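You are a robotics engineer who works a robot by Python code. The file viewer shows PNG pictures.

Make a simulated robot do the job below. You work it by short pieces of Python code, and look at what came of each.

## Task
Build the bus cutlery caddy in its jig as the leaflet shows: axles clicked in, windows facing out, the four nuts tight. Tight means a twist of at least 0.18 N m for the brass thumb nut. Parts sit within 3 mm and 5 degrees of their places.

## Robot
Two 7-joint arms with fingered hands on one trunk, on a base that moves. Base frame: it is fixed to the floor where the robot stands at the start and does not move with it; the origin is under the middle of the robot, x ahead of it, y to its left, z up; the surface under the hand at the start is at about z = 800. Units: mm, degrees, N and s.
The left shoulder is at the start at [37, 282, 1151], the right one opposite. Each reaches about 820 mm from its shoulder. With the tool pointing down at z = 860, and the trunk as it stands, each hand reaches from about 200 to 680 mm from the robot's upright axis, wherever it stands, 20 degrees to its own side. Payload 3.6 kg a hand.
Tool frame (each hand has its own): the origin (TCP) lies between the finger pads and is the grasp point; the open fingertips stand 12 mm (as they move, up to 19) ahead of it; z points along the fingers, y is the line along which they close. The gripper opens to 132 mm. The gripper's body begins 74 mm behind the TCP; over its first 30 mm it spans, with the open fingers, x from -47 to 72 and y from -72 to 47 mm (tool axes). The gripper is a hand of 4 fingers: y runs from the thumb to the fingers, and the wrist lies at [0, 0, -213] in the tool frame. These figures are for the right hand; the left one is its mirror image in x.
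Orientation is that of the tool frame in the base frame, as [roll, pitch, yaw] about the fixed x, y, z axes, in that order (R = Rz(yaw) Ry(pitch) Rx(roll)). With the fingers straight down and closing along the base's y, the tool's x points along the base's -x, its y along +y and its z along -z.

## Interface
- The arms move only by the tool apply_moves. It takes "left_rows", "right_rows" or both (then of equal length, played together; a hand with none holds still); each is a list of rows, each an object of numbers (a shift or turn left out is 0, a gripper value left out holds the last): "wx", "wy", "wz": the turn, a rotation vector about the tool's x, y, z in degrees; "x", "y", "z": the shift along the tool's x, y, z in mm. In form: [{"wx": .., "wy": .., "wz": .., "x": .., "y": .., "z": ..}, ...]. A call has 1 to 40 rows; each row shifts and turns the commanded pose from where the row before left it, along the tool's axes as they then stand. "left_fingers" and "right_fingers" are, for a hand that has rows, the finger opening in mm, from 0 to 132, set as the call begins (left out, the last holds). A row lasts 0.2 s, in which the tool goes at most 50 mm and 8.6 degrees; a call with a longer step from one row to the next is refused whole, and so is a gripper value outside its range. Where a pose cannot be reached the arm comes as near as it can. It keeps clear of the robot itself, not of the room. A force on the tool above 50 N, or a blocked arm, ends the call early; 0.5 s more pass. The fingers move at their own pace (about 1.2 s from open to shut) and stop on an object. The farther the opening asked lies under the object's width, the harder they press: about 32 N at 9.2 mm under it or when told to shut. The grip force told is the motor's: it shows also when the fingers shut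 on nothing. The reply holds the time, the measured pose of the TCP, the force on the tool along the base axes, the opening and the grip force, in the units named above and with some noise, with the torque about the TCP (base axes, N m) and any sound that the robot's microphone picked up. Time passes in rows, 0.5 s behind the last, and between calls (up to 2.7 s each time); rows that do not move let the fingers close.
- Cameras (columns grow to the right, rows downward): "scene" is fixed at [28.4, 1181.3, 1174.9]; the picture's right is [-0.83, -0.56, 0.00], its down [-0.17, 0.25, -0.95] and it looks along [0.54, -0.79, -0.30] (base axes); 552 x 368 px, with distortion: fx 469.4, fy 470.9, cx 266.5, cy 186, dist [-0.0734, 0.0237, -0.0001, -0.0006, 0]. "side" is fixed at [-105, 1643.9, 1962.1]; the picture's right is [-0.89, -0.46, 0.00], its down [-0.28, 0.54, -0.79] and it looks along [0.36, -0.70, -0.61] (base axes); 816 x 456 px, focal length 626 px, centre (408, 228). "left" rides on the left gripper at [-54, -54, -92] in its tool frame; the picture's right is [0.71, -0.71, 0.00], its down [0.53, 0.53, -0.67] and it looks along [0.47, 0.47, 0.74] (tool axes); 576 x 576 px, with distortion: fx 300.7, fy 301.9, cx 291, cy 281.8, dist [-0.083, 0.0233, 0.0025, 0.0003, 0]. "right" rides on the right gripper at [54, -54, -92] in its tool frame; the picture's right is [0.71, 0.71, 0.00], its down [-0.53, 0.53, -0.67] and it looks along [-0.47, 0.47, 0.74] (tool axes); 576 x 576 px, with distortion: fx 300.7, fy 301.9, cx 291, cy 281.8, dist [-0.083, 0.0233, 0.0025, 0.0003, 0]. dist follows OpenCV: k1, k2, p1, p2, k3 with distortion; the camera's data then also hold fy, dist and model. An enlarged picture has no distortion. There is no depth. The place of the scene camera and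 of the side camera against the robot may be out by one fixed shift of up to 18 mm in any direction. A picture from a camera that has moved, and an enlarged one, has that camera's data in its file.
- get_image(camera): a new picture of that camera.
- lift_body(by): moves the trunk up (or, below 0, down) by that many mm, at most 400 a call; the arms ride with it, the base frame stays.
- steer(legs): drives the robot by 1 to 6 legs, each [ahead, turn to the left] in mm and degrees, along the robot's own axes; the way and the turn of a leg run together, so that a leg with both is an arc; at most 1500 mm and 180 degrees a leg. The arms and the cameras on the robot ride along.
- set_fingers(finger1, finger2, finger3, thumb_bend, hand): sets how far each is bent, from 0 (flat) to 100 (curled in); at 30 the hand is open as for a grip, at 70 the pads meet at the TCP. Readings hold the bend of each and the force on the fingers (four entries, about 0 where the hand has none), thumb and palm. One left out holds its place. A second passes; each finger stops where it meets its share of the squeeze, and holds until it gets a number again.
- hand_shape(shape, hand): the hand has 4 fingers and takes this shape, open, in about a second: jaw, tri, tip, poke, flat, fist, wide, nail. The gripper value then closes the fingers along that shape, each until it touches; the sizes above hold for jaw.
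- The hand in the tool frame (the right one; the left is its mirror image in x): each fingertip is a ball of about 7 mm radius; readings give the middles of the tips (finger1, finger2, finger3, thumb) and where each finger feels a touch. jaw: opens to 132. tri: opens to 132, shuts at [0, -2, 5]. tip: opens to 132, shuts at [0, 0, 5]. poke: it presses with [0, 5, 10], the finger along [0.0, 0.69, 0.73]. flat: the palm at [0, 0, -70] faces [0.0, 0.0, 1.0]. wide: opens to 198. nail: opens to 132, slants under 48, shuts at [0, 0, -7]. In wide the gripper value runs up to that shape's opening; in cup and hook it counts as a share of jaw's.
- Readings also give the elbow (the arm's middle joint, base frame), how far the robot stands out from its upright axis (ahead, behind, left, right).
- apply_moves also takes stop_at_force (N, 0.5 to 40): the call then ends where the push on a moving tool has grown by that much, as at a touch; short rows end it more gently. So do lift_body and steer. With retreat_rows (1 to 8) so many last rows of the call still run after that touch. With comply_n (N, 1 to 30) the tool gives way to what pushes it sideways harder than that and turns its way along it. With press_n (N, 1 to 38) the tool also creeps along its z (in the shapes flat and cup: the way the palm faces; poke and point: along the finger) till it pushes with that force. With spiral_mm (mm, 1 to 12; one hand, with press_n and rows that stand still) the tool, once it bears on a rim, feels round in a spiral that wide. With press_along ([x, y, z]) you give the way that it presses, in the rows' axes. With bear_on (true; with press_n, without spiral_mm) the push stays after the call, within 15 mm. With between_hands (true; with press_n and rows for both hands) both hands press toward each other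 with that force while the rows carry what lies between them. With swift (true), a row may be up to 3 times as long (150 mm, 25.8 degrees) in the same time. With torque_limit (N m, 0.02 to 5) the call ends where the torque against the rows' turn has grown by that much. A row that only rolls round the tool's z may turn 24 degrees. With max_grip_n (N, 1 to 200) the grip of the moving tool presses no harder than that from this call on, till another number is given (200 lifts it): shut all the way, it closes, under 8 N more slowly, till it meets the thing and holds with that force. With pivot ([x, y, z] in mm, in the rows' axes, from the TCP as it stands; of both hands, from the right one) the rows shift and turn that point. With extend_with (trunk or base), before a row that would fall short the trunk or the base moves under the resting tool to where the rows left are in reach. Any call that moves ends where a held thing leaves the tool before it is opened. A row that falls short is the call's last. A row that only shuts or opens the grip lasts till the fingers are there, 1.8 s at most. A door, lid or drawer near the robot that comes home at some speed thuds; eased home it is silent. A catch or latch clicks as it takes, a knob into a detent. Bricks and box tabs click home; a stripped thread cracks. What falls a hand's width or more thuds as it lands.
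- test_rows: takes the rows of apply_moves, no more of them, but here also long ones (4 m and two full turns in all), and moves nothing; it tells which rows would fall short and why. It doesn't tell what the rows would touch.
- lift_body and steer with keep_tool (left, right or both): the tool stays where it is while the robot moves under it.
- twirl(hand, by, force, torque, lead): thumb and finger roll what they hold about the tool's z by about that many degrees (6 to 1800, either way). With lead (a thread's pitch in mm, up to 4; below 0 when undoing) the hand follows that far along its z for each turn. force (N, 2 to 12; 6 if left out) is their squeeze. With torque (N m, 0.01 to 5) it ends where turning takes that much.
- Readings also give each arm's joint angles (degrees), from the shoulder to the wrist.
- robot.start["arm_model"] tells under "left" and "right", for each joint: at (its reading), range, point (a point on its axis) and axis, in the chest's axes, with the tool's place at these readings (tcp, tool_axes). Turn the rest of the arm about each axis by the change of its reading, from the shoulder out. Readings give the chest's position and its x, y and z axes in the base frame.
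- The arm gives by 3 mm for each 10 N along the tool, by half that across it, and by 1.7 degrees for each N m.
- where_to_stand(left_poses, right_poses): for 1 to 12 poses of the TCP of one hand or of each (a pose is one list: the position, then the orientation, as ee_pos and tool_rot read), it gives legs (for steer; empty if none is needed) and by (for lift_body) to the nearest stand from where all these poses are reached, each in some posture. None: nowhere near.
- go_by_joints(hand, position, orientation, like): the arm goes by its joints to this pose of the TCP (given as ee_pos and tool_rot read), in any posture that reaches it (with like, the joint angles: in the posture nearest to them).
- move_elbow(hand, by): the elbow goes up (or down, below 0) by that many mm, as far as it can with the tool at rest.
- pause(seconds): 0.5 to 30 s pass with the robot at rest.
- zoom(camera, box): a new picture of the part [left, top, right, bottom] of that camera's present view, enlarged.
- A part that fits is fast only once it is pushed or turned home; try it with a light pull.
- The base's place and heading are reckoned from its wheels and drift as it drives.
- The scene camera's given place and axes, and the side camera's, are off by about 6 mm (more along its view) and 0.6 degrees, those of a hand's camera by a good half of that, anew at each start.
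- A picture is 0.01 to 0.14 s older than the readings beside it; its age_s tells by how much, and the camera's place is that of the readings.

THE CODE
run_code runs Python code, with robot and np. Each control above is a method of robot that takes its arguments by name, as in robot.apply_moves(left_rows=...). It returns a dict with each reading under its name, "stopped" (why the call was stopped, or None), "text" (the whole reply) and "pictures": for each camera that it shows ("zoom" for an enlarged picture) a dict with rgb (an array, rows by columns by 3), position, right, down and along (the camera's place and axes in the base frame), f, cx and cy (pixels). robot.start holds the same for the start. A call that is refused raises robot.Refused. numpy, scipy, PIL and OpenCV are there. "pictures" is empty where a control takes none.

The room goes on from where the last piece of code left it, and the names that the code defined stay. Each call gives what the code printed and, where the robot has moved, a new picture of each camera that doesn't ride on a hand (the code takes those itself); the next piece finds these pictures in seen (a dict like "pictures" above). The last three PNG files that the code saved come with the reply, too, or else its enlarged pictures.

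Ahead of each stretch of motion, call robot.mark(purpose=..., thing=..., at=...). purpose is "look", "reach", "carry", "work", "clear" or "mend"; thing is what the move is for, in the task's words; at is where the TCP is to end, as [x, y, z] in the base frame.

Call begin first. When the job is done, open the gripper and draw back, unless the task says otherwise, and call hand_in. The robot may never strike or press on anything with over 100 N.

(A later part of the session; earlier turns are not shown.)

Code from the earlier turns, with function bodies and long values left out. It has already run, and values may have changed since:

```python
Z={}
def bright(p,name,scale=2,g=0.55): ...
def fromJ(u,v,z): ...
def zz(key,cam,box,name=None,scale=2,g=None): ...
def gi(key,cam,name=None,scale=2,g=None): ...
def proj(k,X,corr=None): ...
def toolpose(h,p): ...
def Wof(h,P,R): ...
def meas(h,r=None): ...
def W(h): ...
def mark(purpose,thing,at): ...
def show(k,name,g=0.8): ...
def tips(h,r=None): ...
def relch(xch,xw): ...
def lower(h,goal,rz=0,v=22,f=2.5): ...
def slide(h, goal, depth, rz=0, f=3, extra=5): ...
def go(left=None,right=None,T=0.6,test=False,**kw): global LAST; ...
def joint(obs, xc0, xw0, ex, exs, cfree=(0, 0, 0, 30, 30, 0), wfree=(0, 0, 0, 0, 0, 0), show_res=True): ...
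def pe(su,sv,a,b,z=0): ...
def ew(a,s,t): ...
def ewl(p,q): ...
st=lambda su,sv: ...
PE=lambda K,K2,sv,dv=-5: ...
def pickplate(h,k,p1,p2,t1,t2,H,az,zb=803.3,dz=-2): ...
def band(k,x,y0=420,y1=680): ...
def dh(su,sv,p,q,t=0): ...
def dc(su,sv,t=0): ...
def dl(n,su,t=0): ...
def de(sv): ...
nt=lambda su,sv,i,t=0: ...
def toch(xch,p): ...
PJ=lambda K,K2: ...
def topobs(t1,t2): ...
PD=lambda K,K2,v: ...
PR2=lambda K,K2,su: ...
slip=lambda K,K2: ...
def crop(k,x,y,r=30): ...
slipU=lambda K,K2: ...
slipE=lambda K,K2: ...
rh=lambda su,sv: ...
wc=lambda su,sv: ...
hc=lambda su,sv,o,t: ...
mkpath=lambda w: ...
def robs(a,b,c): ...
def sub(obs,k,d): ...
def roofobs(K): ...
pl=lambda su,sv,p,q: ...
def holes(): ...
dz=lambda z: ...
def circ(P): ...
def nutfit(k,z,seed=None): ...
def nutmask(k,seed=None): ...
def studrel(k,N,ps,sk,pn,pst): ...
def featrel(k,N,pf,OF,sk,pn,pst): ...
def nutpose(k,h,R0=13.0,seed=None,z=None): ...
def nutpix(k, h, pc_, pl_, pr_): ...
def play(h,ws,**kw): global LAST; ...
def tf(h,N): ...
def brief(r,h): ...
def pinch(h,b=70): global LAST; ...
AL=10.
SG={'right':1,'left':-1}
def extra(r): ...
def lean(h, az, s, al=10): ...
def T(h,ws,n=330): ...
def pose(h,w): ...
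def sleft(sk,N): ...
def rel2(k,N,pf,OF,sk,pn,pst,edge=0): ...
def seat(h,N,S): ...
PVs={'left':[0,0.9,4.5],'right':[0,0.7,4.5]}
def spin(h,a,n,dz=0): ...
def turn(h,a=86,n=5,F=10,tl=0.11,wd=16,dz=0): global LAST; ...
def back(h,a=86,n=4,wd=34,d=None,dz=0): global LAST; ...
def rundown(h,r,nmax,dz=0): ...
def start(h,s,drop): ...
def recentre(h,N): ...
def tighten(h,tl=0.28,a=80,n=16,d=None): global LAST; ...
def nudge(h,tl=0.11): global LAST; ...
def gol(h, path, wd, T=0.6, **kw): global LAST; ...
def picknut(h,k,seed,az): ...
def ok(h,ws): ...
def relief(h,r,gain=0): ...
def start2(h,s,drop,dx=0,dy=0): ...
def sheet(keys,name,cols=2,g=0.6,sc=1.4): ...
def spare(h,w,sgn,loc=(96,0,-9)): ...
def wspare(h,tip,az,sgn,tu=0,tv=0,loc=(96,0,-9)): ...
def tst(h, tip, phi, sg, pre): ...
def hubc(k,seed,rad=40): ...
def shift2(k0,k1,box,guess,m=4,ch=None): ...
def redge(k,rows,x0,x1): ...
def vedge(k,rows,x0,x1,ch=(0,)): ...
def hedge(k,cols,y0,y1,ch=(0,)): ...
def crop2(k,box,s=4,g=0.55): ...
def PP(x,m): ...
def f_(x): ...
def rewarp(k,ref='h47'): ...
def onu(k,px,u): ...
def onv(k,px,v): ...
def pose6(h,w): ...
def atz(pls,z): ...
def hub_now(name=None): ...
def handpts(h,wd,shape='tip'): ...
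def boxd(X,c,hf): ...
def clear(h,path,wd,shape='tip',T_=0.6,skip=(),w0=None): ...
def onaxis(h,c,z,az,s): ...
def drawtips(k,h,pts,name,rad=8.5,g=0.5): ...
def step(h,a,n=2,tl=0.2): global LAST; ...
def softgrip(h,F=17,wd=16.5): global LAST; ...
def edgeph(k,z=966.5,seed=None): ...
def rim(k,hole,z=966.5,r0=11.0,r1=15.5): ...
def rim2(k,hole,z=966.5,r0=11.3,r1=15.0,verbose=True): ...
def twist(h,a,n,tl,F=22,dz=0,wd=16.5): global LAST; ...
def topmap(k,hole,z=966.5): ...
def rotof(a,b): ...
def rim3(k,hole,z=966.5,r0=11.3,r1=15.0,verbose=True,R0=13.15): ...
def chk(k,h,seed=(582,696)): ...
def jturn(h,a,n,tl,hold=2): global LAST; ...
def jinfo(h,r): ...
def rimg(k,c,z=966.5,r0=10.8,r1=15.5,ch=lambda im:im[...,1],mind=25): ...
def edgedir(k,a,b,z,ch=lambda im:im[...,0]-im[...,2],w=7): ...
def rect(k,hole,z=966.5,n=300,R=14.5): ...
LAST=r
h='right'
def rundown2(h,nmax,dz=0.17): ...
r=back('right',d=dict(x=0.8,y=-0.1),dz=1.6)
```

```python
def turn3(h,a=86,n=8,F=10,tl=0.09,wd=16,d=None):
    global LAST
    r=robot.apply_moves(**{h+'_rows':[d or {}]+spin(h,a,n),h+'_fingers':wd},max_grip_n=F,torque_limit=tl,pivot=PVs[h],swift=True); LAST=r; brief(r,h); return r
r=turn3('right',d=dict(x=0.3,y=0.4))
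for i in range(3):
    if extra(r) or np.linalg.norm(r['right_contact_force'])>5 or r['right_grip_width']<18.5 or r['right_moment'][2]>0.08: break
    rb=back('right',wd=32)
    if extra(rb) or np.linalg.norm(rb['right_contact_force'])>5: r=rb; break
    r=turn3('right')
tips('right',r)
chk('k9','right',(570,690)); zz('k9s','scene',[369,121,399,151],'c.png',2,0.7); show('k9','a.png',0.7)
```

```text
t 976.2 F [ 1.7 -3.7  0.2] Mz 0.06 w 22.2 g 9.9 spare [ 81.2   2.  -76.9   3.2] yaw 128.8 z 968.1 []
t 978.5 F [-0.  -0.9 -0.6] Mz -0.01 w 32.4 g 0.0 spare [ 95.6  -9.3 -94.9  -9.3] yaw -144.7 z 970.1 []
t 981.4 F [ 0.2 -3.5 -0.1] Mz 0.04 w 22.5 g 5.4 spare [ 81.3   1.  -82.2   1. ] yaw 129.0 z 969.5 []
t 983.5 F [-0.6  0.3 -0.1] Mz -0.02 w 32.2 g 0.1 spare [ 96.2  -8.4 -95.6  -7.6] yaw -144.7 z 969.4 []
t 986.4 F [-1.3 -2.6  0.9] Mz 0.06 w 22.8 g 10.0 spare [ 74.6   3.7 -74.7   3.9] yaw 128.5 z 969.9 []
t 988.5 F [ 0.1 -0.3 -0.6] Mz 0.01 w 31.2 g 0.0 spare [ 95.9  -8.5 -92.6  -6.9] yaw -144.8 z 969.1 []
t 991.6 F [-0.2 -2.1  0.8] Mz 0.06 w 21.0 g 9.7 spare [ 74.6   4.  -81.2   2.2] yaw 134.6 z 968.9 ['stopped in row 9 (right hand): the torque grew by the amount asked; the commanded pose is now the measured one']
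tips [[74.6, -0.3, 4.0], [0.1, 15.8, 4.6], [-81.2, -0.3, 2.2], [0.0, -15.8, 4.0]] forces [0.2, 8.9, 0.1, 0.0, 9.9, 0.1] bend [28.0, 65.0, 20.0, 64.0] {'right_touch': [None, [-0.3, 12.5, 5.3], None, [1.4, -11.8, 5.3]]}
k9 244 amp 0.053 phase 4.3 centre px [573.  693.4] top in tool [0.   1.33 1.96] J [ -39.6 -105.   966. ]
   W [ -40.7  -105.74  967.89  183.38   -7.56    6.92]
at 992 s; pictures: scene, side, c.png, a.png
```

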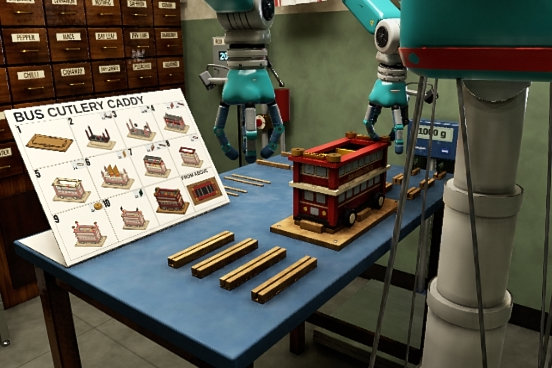

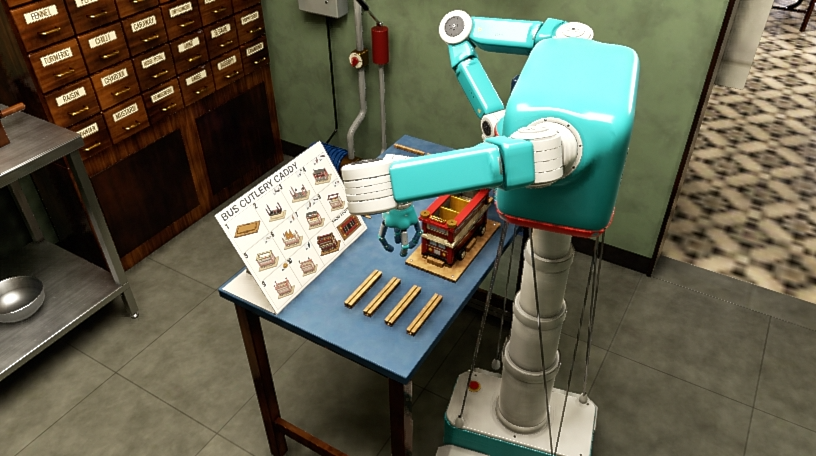

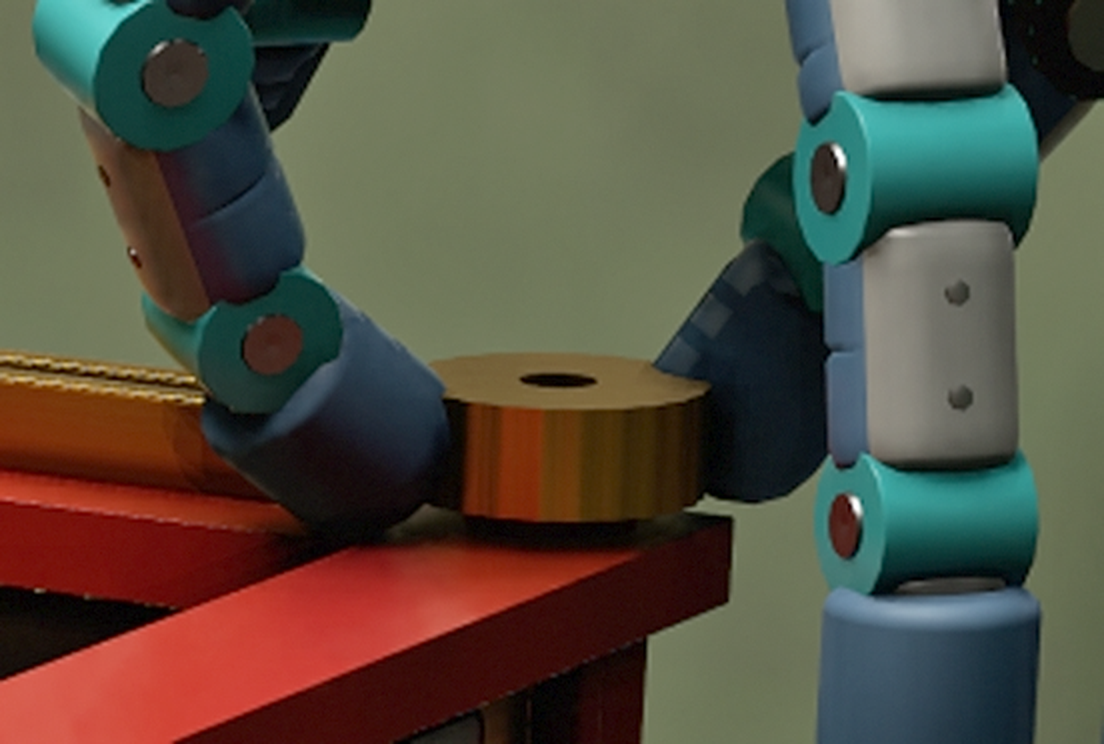

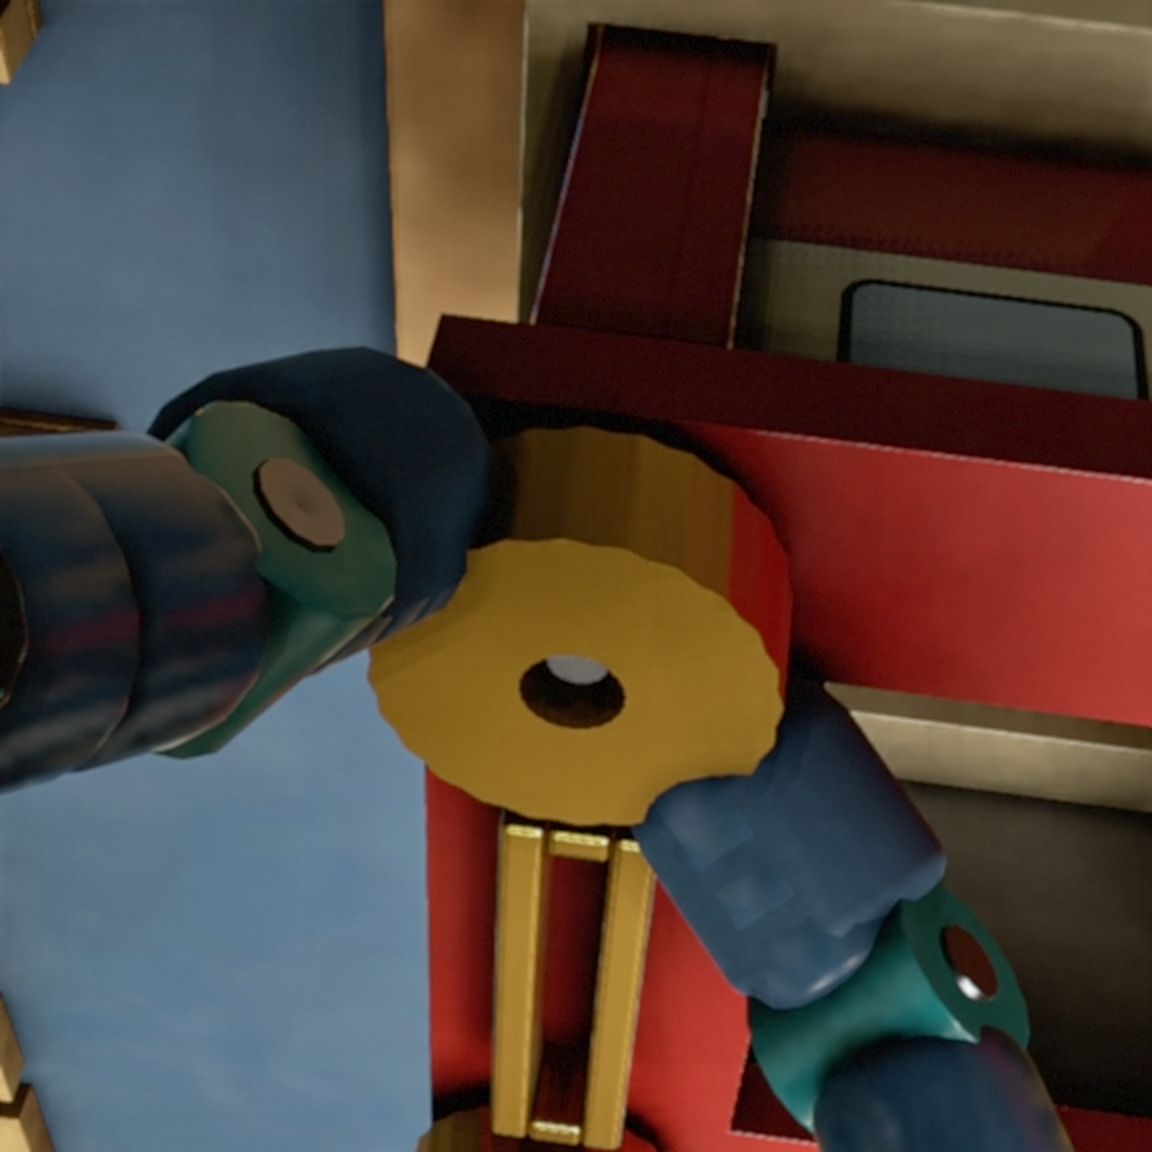

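```python
dnr=np.array([-SG['right']*np.sin(np.radians(AL)),0,np.cos(np.radians(AL))])
def twist2(h,a,n,tl,F,dz=0,pre=1):
    global LAST
    s=SG[h]; dn_=np.array([-s*np.sin(np.radians(AL)),0,np.cos(np.radians(AL))])
    rows=([{'x':float(dn_[0]*dz),'z':float(dn_[2]*dz)}] if pre else [])+spin(h,a,n)+[{},{}]
    r=robot.apply_moves(**{h+'_rows':rows},torque_limit=tl,pivot=PVs[h],max_grip_n=F); LAST=r; brief(r,h); jinfo(h,r); print('   ',r.get(h+'_touch')); return r
mark('work','tighten the last brass thumb nut',W('right'))
r=twist2('right',9,3,0.2,18,0.5)
chk('k10','right',(573,695));
```

```text
t 993.6 F [ 0.7 -2.1  2.3] Mz 0.23 w 20.0 g 15.1 spare [ 74.6   4.  -81.2   2.2] yaw 125.7 z 968.8 []
   M [0.02, 0.03, 0.23] meanF [0.02, -2.94, 1.49] ff [0.0, 14.2, 0.0, 0.1, 16.6, 0.0] tip r [74.6 16.2 81.2 15.8] z [4.  5.3 2.2 4. ]
    [None, [-1.1, 13.0, 5.4], None, [0.7, -12.4, 3.7]]
k10 226 amp 0.052 phase -0.5 centre px [571.  695.5] top in tool [-0.21  1.34  1.94] J [ -40.9 -105.8  966.6]
   W [ -42.23 -106.23  968.52  174.45   -6.28    8.04]
at 994 s; pictures: scene, side, 1671_zoom.png
```

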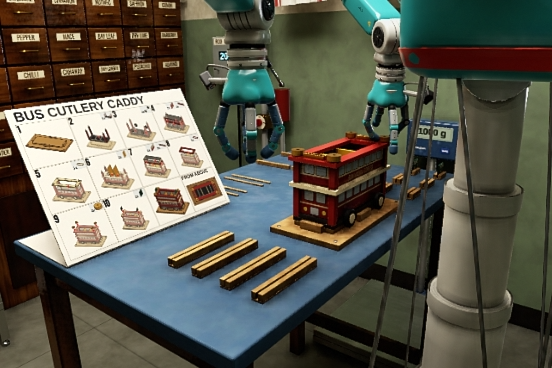

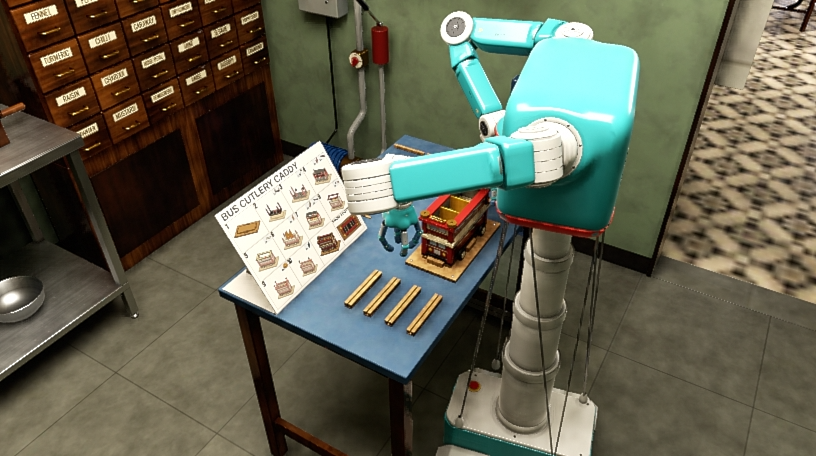

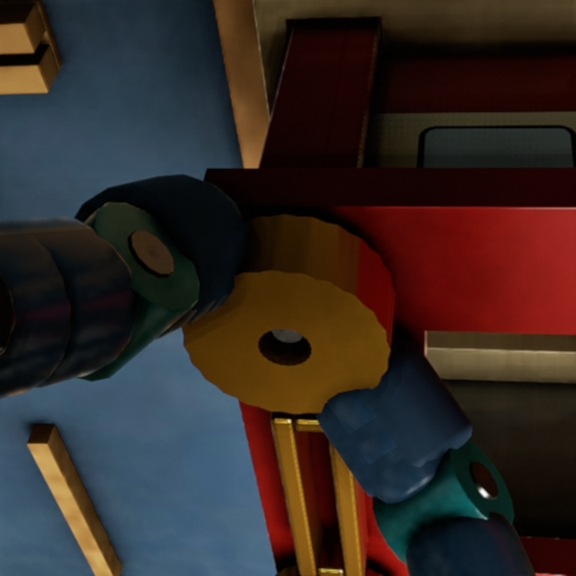

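```python
r=robot.apply_moves(right_rows=[{}]+spin('right',4,2)+[{},{}],right_fingers=12.5,max_grip_n=20,torque_limit=0.1,pivot=PVs['right']); LAST=r; brief(r,h); jinfo(h,r); print(r.get('right_touch'))
chk('k11','right',(571,695));
```

```text
t 994.8 F [-0.4 -2.8  1.2] Mz 0.11 w 19.9 g 20.0 spare [ 74.6   4.  -81.2   2.2] yaw 121.9 z 968.4 []
   M [-0.03, 0.01, 0.11] meanF [-0.36, -2.54, 0.79] ff [0.1, 17.3, 0.0, 0.0, 18.1, 0.1] tip r [74.6 13.2 81.2 12.8] z [4.  3.8 2.2 4.3]
[None, [-0.4, 12.4, 4.4], None, [-0.5, -12.2, 4.0]]
k11 175 amp 0.047 phase -4.0 centre px [567.2 695.6] top in tool [-0.28  1.08  1.8 ] J [ -40.1 -106.1  965.5]
   W [ -41.28 -106.19  967.23  170.52   -5.89    8.31]
at 995 s; pictures: scene, side, 1675_zoom.png
```

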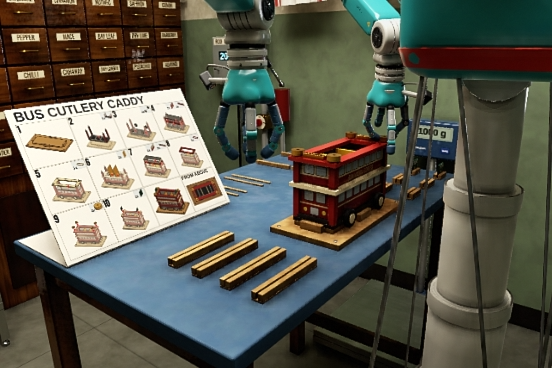

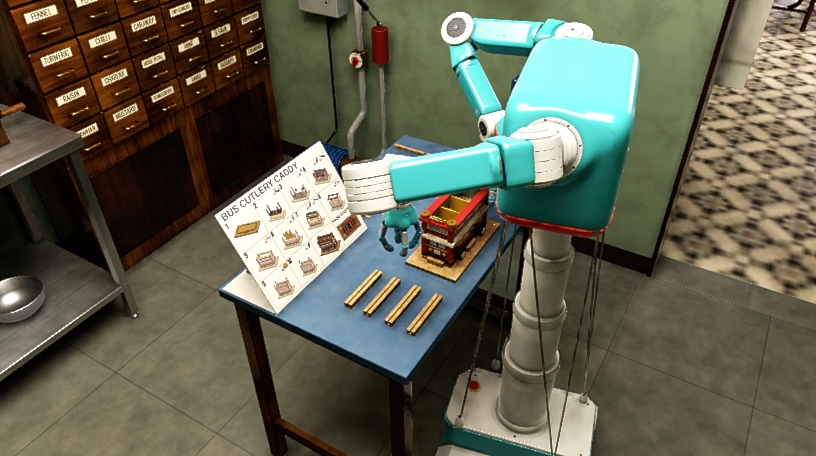

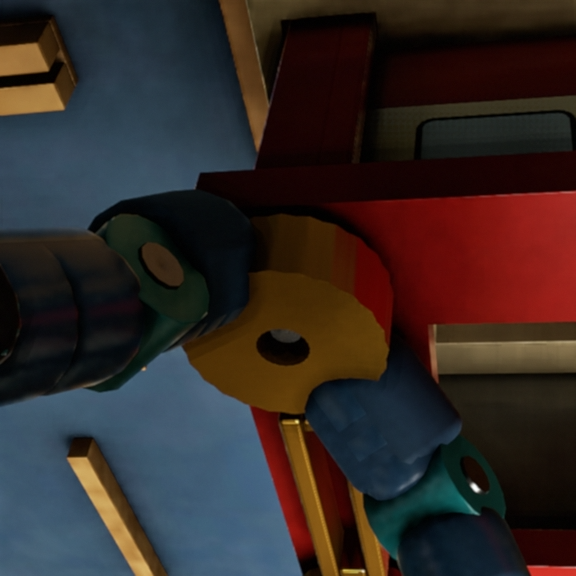

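```python
zz('k11s','scene',[369,121,399,151],'c.png',2,0.7)
zz('k11f','right',[258,258,314,298],'a.png',2,0.6)
print(r['text'])
```

```text
time: 994.8
left_ee_pos: [475.9, 621.8, 1007.7]
left_tool_rot: [179.6, 0.2, -138.9]
left_contact_force: [-0.3, 0.0, -0.6]
left_mean force: [0.07, -0.04, 0.08]
left_moment: [-0.02, -0.02, 0.0]
left_grip_width: 34.2
left_grasp_force: 0.1
left_shape: jaw
left_bend: [60.0, 60.0, 60.0, 59.0]
left_finger forces: [0.1, 0.0, 0.0, 0.1, 0.1, 0.1]
left_fingertips: [[-22.6, -0.5, 4.1], [0.3, 23.1, 4.8], [22.4, 0.0, 4.4], [0.1, -23.5, 4.3]]
left_joint angles: [77.7, 53.9, -98.3, 122.5, -106.2, 65.7, 30.2]
left_elbow: [401.1, 864.8, 1349.3]
right_ee_pos: [405.8, 221.9, 968.4]
right_tool_rot: [-180.0, 10.3, 121.9]
right_contact_force: [-0.6, -2.8, 1.2]
right_mean force: [-0.36, -2.54, 0.79]
right_moment: [-0.03, 0.01, 0.11]
right_grip_width: 19.9
right_grasp_force: 20.0
right_shape: tip
right_bend: [28.0, 67.0, 20.0, 64.0]
right_finger forces: [0.1, 17.3, 0.0, 0.0, 18.1, 0.1]
right_fingertips: [[74.6, -0.3, 4.0], [-0.3, 13.2, 3.8], [-81.2, -0.3, 2.2], [0.0, -12.8, 4.3]]
right_touch: [-, [-0.4, 12.4, 4.4], -, [-0.5, -12.2, 4.0]]
right_joint angles: [84.5, 32.5, -120.1, 137.7, 53.6, -70.2, 107.7]
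right_elbow: [558.2, 82.9, 1337.0]
right joints allow a turn about the tool's z of: [100.0, -130.0]
trunk travel left (down, up): [-621.0, 55.0]
robot x, y, heading: [167.7, 376.6, 8.8]
stands out: [444.0, 257.0, 525.0, 421.0]
chest position: [168.0, 376.4, 1343.8]
chest axes: [[0.9894, 0.1454, -0.0015], [-0.1454, 0.9894, 0.0002], [0.0015, 0.0, 1.0]]
at 995 s; pictures: c.png, a.png
```

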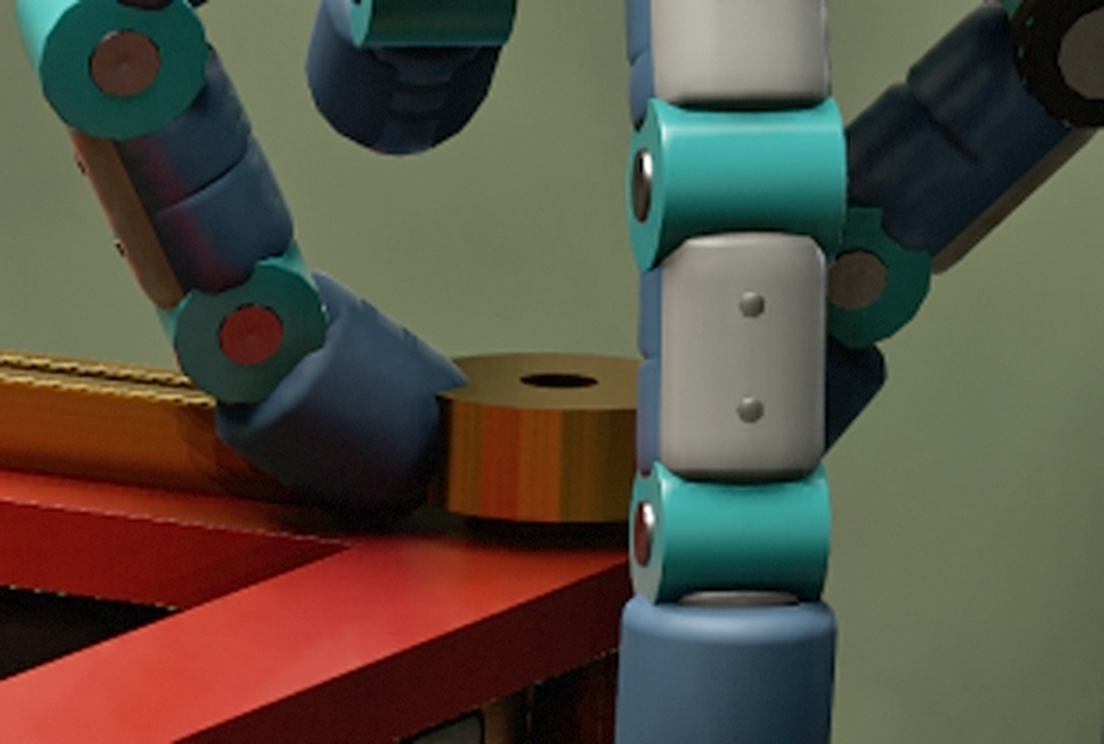

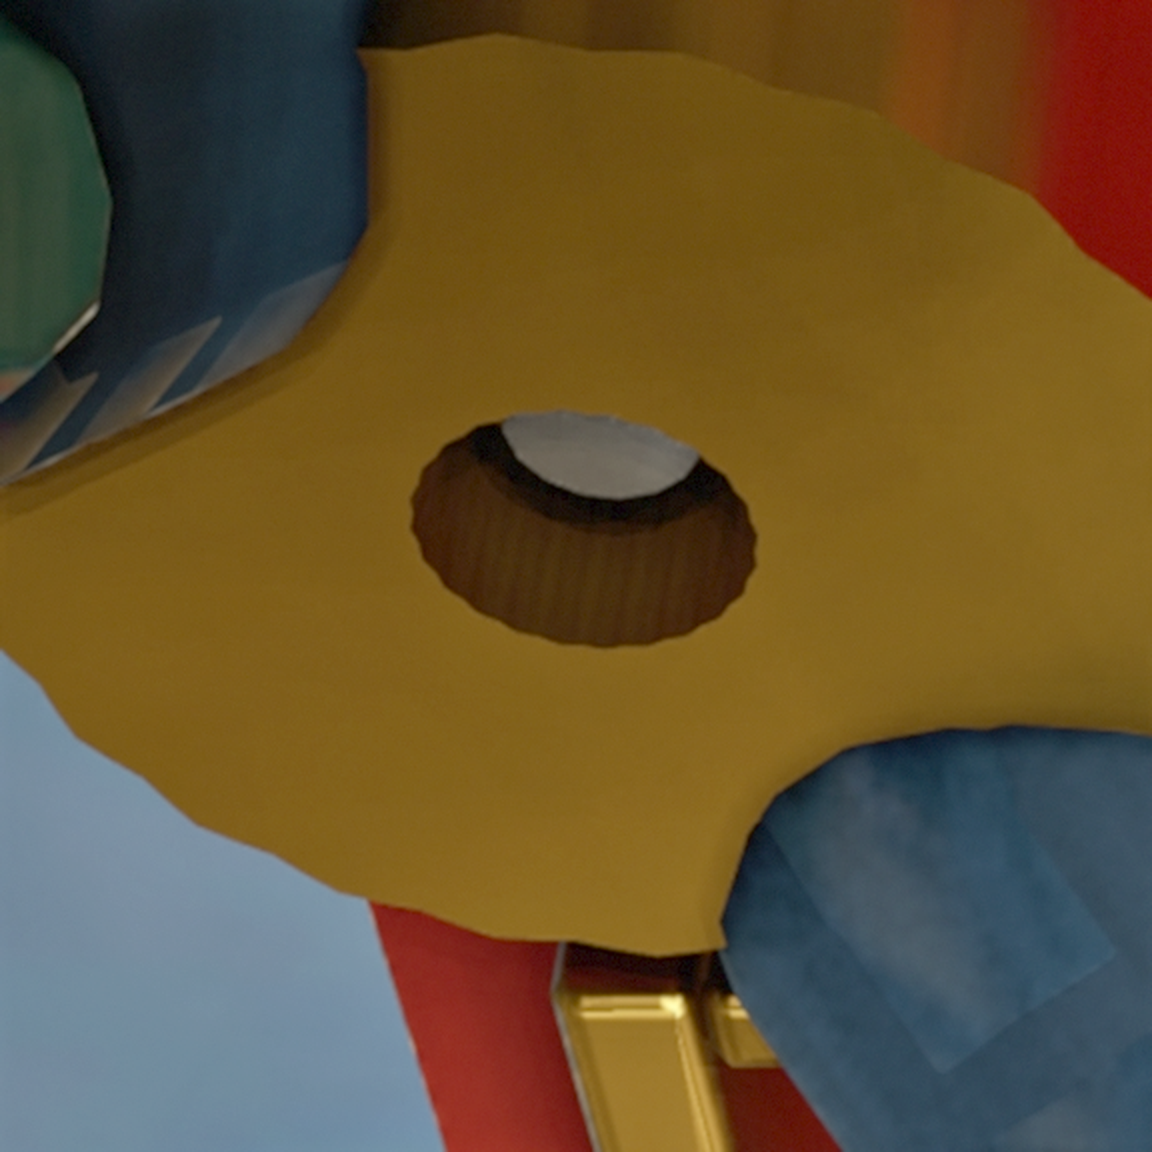

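```python
r=step('right',4.5,3,0.2); jinfo('right',r)
chk('k12','right',(568,695));
```

```text
t 996.3 F [-0.6 -2.7 -0.7] Mz 0.27 w 20.2 g 20.0 spare [ 74.6   4.  -81.2   2.2] yaw 117.6 z 967.5 []
   M [-0.02, 0.0, 0.27] ff [0.1, 19.2, 0.0, 0.0, 20.7, 0.0] [None, [0.2, 11.9, 4.3], None, [-0.2, -12.9, 3.9]] [[-0.3, 13.2, 3.8], [0.0, -12.8, 4.3]]
   M [-0.02, 0.0, 0.27] meanF [0.04, -2.76, 0.07] ff [0.1, 19.2, 0.0, 0.0, 20.7, 0.0] tip r [74.6 13.2 81.2 12.8] z [4.  3.8 2.2 4.3]
k12 176 amp 0.058 phase -5.1 centre px [562.  693.4] top in tool [-0.34  0.67  1.71] J [ -40.7 -105.7  967.5]
   W [ -41.6  -105.45  969.15  166.25   -5.03    8.83]
at 996 s; pictures: scene, side, 1681_zoom.png
```

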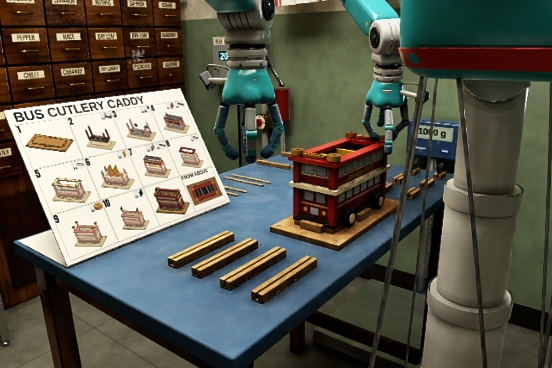

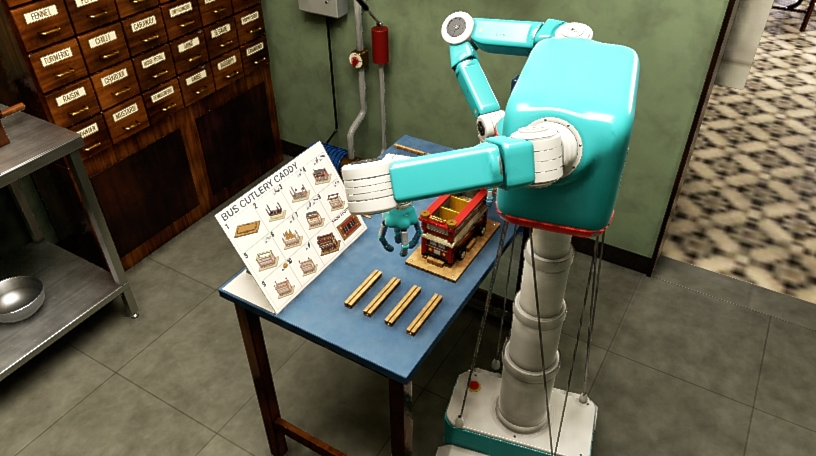

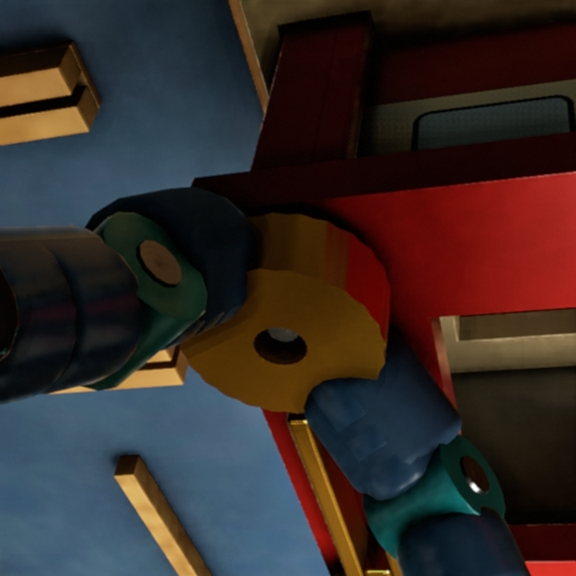

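```python
zz('q1','scene',[110,190,175,250],'a.png',2,0.9)
p=proj('k3s',fromJ(-33,-428,825)); 
gi('q0','scene'); p=proj('q0',np.array([fromJ(4.4,-428,825),fromJ(-70,-427,825)]))/2; print(p)
gi('q0s','side'); print(proj('q0s',np.array([fromJ(4.4,-428,825),fromJ(-70,-427,825)]))/2)
zz('q2','scene',[165,150,230,210],'b.png',2,0.9)
for i,k in enumerate(Z):
    p=Z[k]
    if p.get('cam')=='right':
        try: w=Wof('right',*toolpose('right',p))
        except Exception: continue
        if w[1]<-400: print(i,k,int(p['f']),np.round(w,1))
```

```text
[[414.36 165.18]
 [439.94 169.14]]
[[512.03 169.72]
 [532.51 175.87]]
457 R299 300 [   4.3 -426.3  872.3  180.5   -0.2   -0.1]
513 R326 300 [   4.7 -426.1  871.8  180.3   -0.2   -0.1]
at 996 s; pictures: a.png, b.png
```

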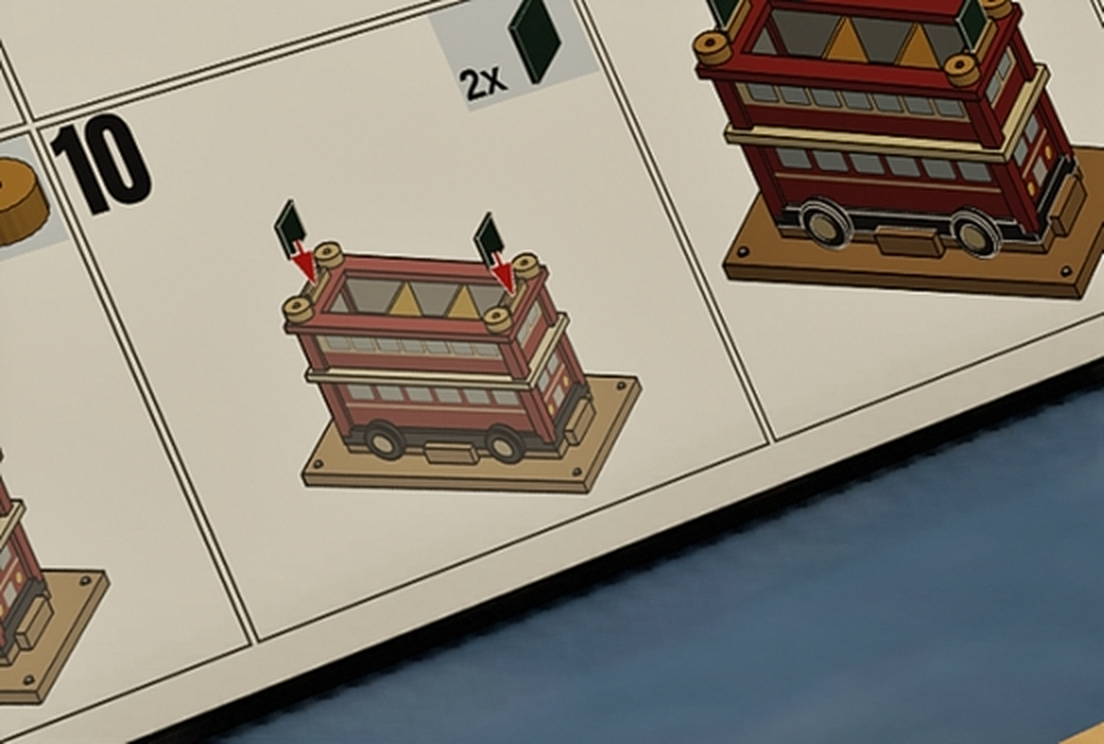

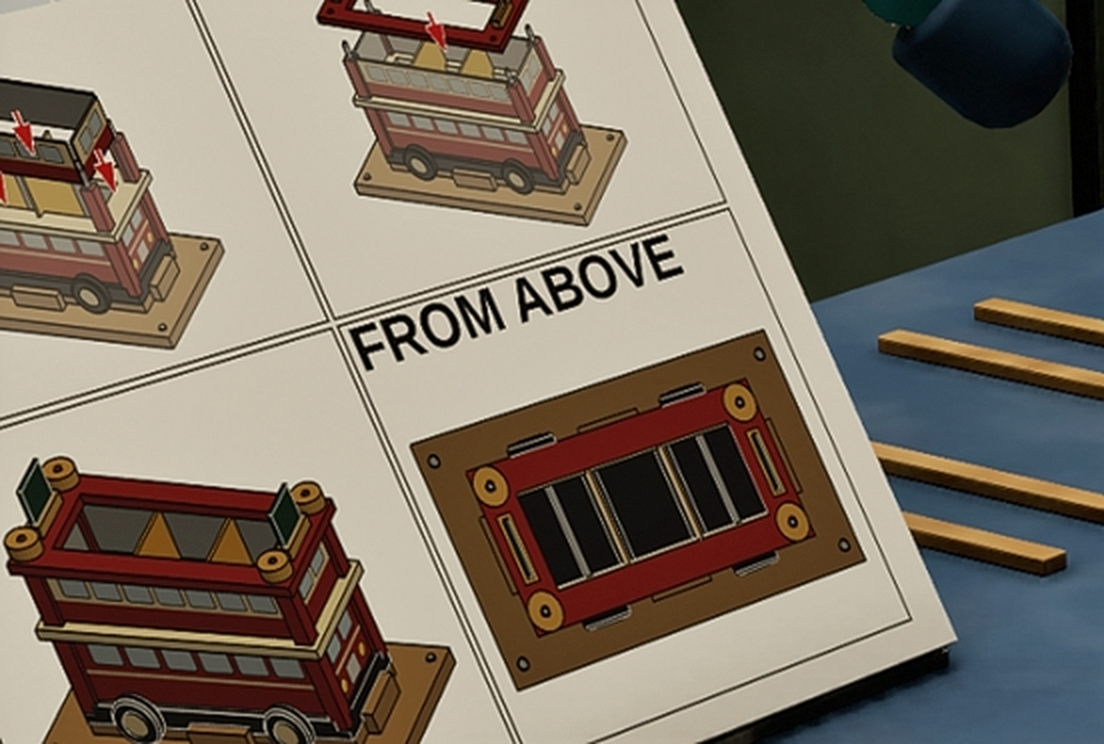

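```python
bright(Z['R326'],'a.png',2,0.7)
w=W('right'); w0=w.copy(); w0[3]=170.5
path=[((w[0],w[1],992,170.5,w[4],w[5]),55),((-10,-135,996,180,0,0),120),((35,-220,990,190,0,0),180),((25,-360,930,185,0,0),220),((4.4,-427,890,180,0,0),150)]
clear('right',path,31,w0=w0)
print(go(right=path,test=True))
path2=[((w[0],w[1],992,170.5,w[4],w[5]),55),((-25,-150,992,178,0,0),120),((0,-260,965,180,0,0),200),((4.4,-380,915,180,0,0),220),((4.4,-427,890,180,0,0),150)]
clear('right',path2,31,w0=w0)
print(go(right=path2,test=True))
```

```text
{'body': (1.3, 0.0), 'roof': (0.3, 0.0), 'topR': (-9.5, 0.0), 'stayR': (-3.4, 0.0)}
16 rows
every row is in reach
True
{'body': (1.3, 0.0), 'roof': (0.3, 0.0), 'topR': (-9.5, 0.0), 'stayR': (-3.4, 0.0)}
15 rows
every row is in reach
True
at 996 s; pictures: scene, side, a.png
```

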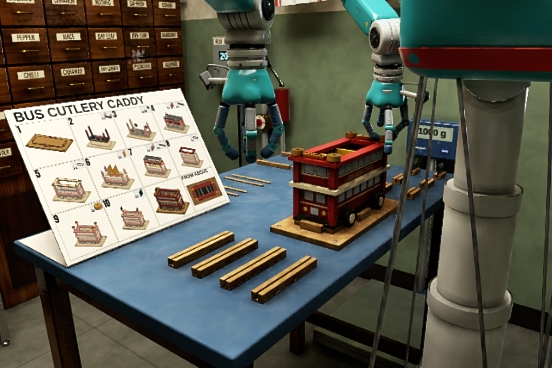

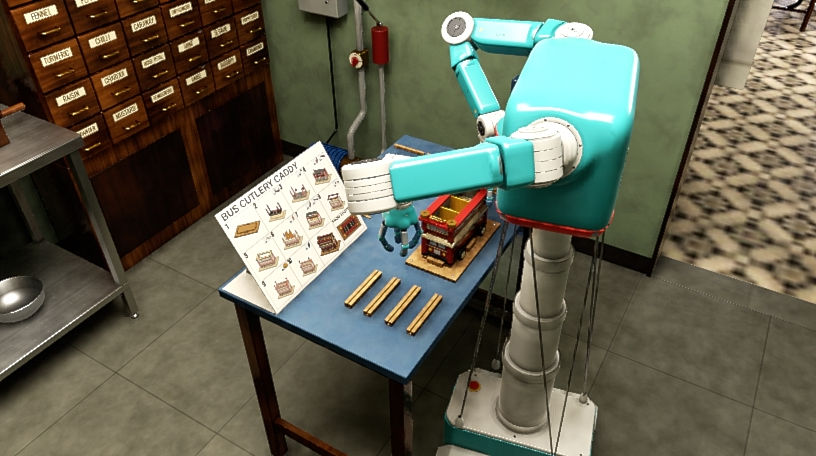

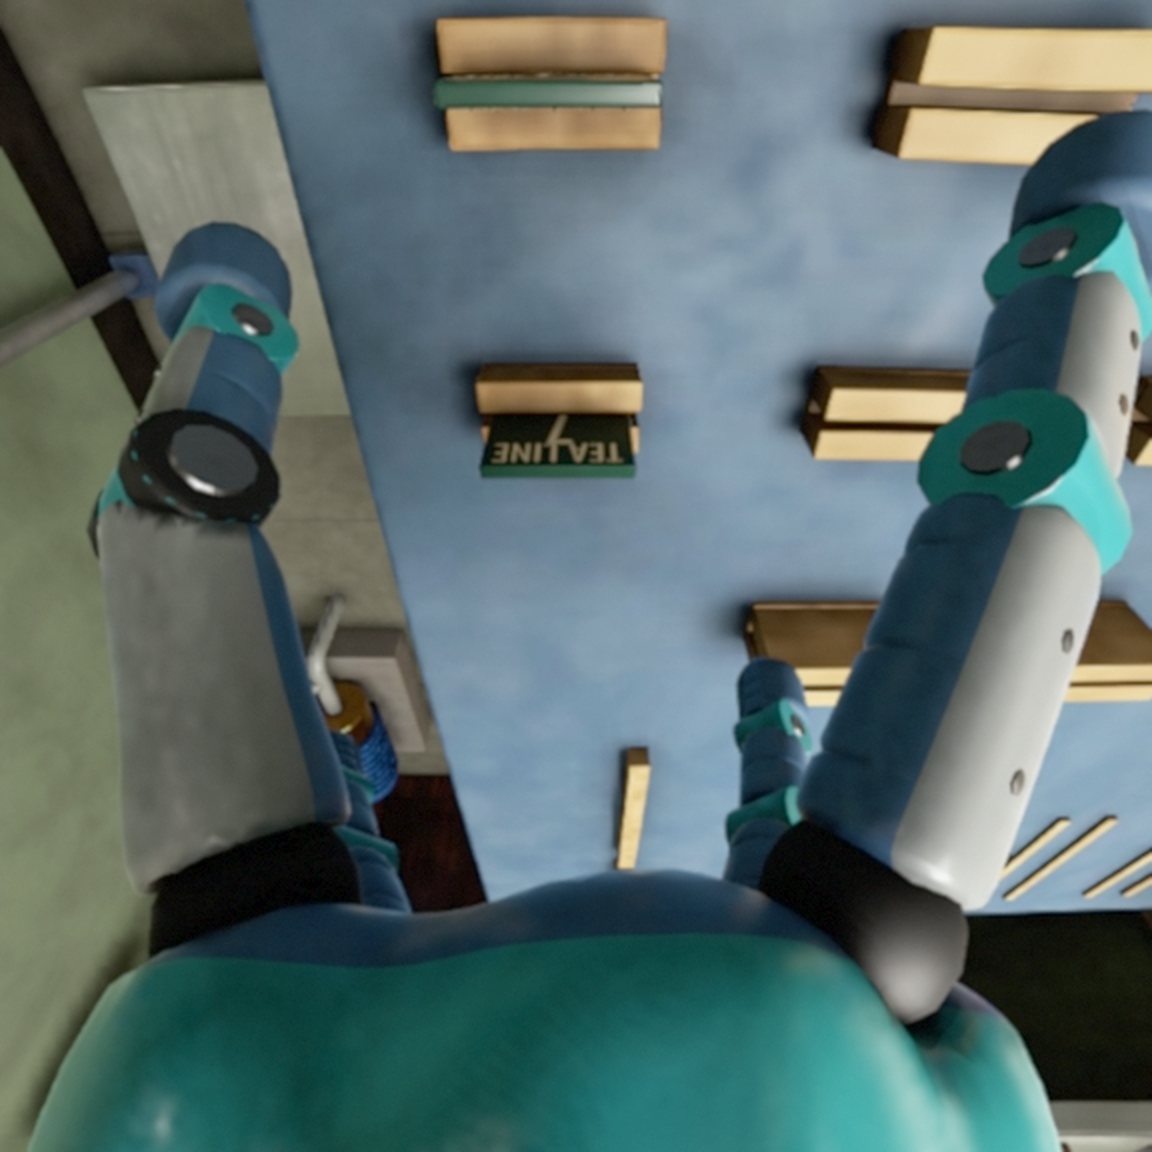

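```python
mark('clear','last brass thumb nut',(w[0],w[1],990))
r=robot.apply_moves(right_rows=spin('right',-4.3,1),pivot=PVs['right']); brief(r,'right'); meas('right',r); w=W('right')
path=[((w[0],w[1],w[2]+0.4,w[3],w[4],w[5]),0.8),((w[0],w[1],990,w[3],w[4],w[5]),50),((-20,-150,994,178,0,0),120),((2,-260,965,180,0,0),200),((4.4,-380,912,180,0,0),220),((4.4,-427,880,180,0,0),150)]
mark('reach','first green sign',(4.4,-427,880))
r=gol('right',path,31)
r=robot.hand_shape(shape='jaw',hand='right'); brief(r,'right'); meas('right',r); print(W('right'))
zz('q3','right',[220,130,356,266],'a.png',2,0.7); gi('q3g','right','b.png',1,0.7)
```

```text
t 996.8 F [-0.7 -0.9 -0.7] Mz 0.06 w 20.2 g 19.8 spare [ 74.6   4.  -81.2   2.2] yaw 121.2 z 967.4 []
t 1001.6 stopped None
right W[   4.37 -426.43  879.14  180.12    0.22    0.07] err[-0.03  0.57 -0.86  0.12  0.22  0.07] F[ 0.82 -0.25  0.3 ] M[-0.    0.03  0.  ] w 31.5 g 0.1 q[  56   90 -125  113   51  -23   25]
right joints allow a turn about the tool's z of: [160.0, -220.0]
t 1002.5 F [ 0.2  0.8 -0.2] Mz -0.02 w 131.0 g 0.0 spare [ 74.5   4.3 -72.6   4.7] yaw 131.3 z 880.5 []
[   4.7  -426.06  879.28  180.12    0.19    0.1 ]
at 1003 s; pictures: scene, side, a.png, b.png
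```

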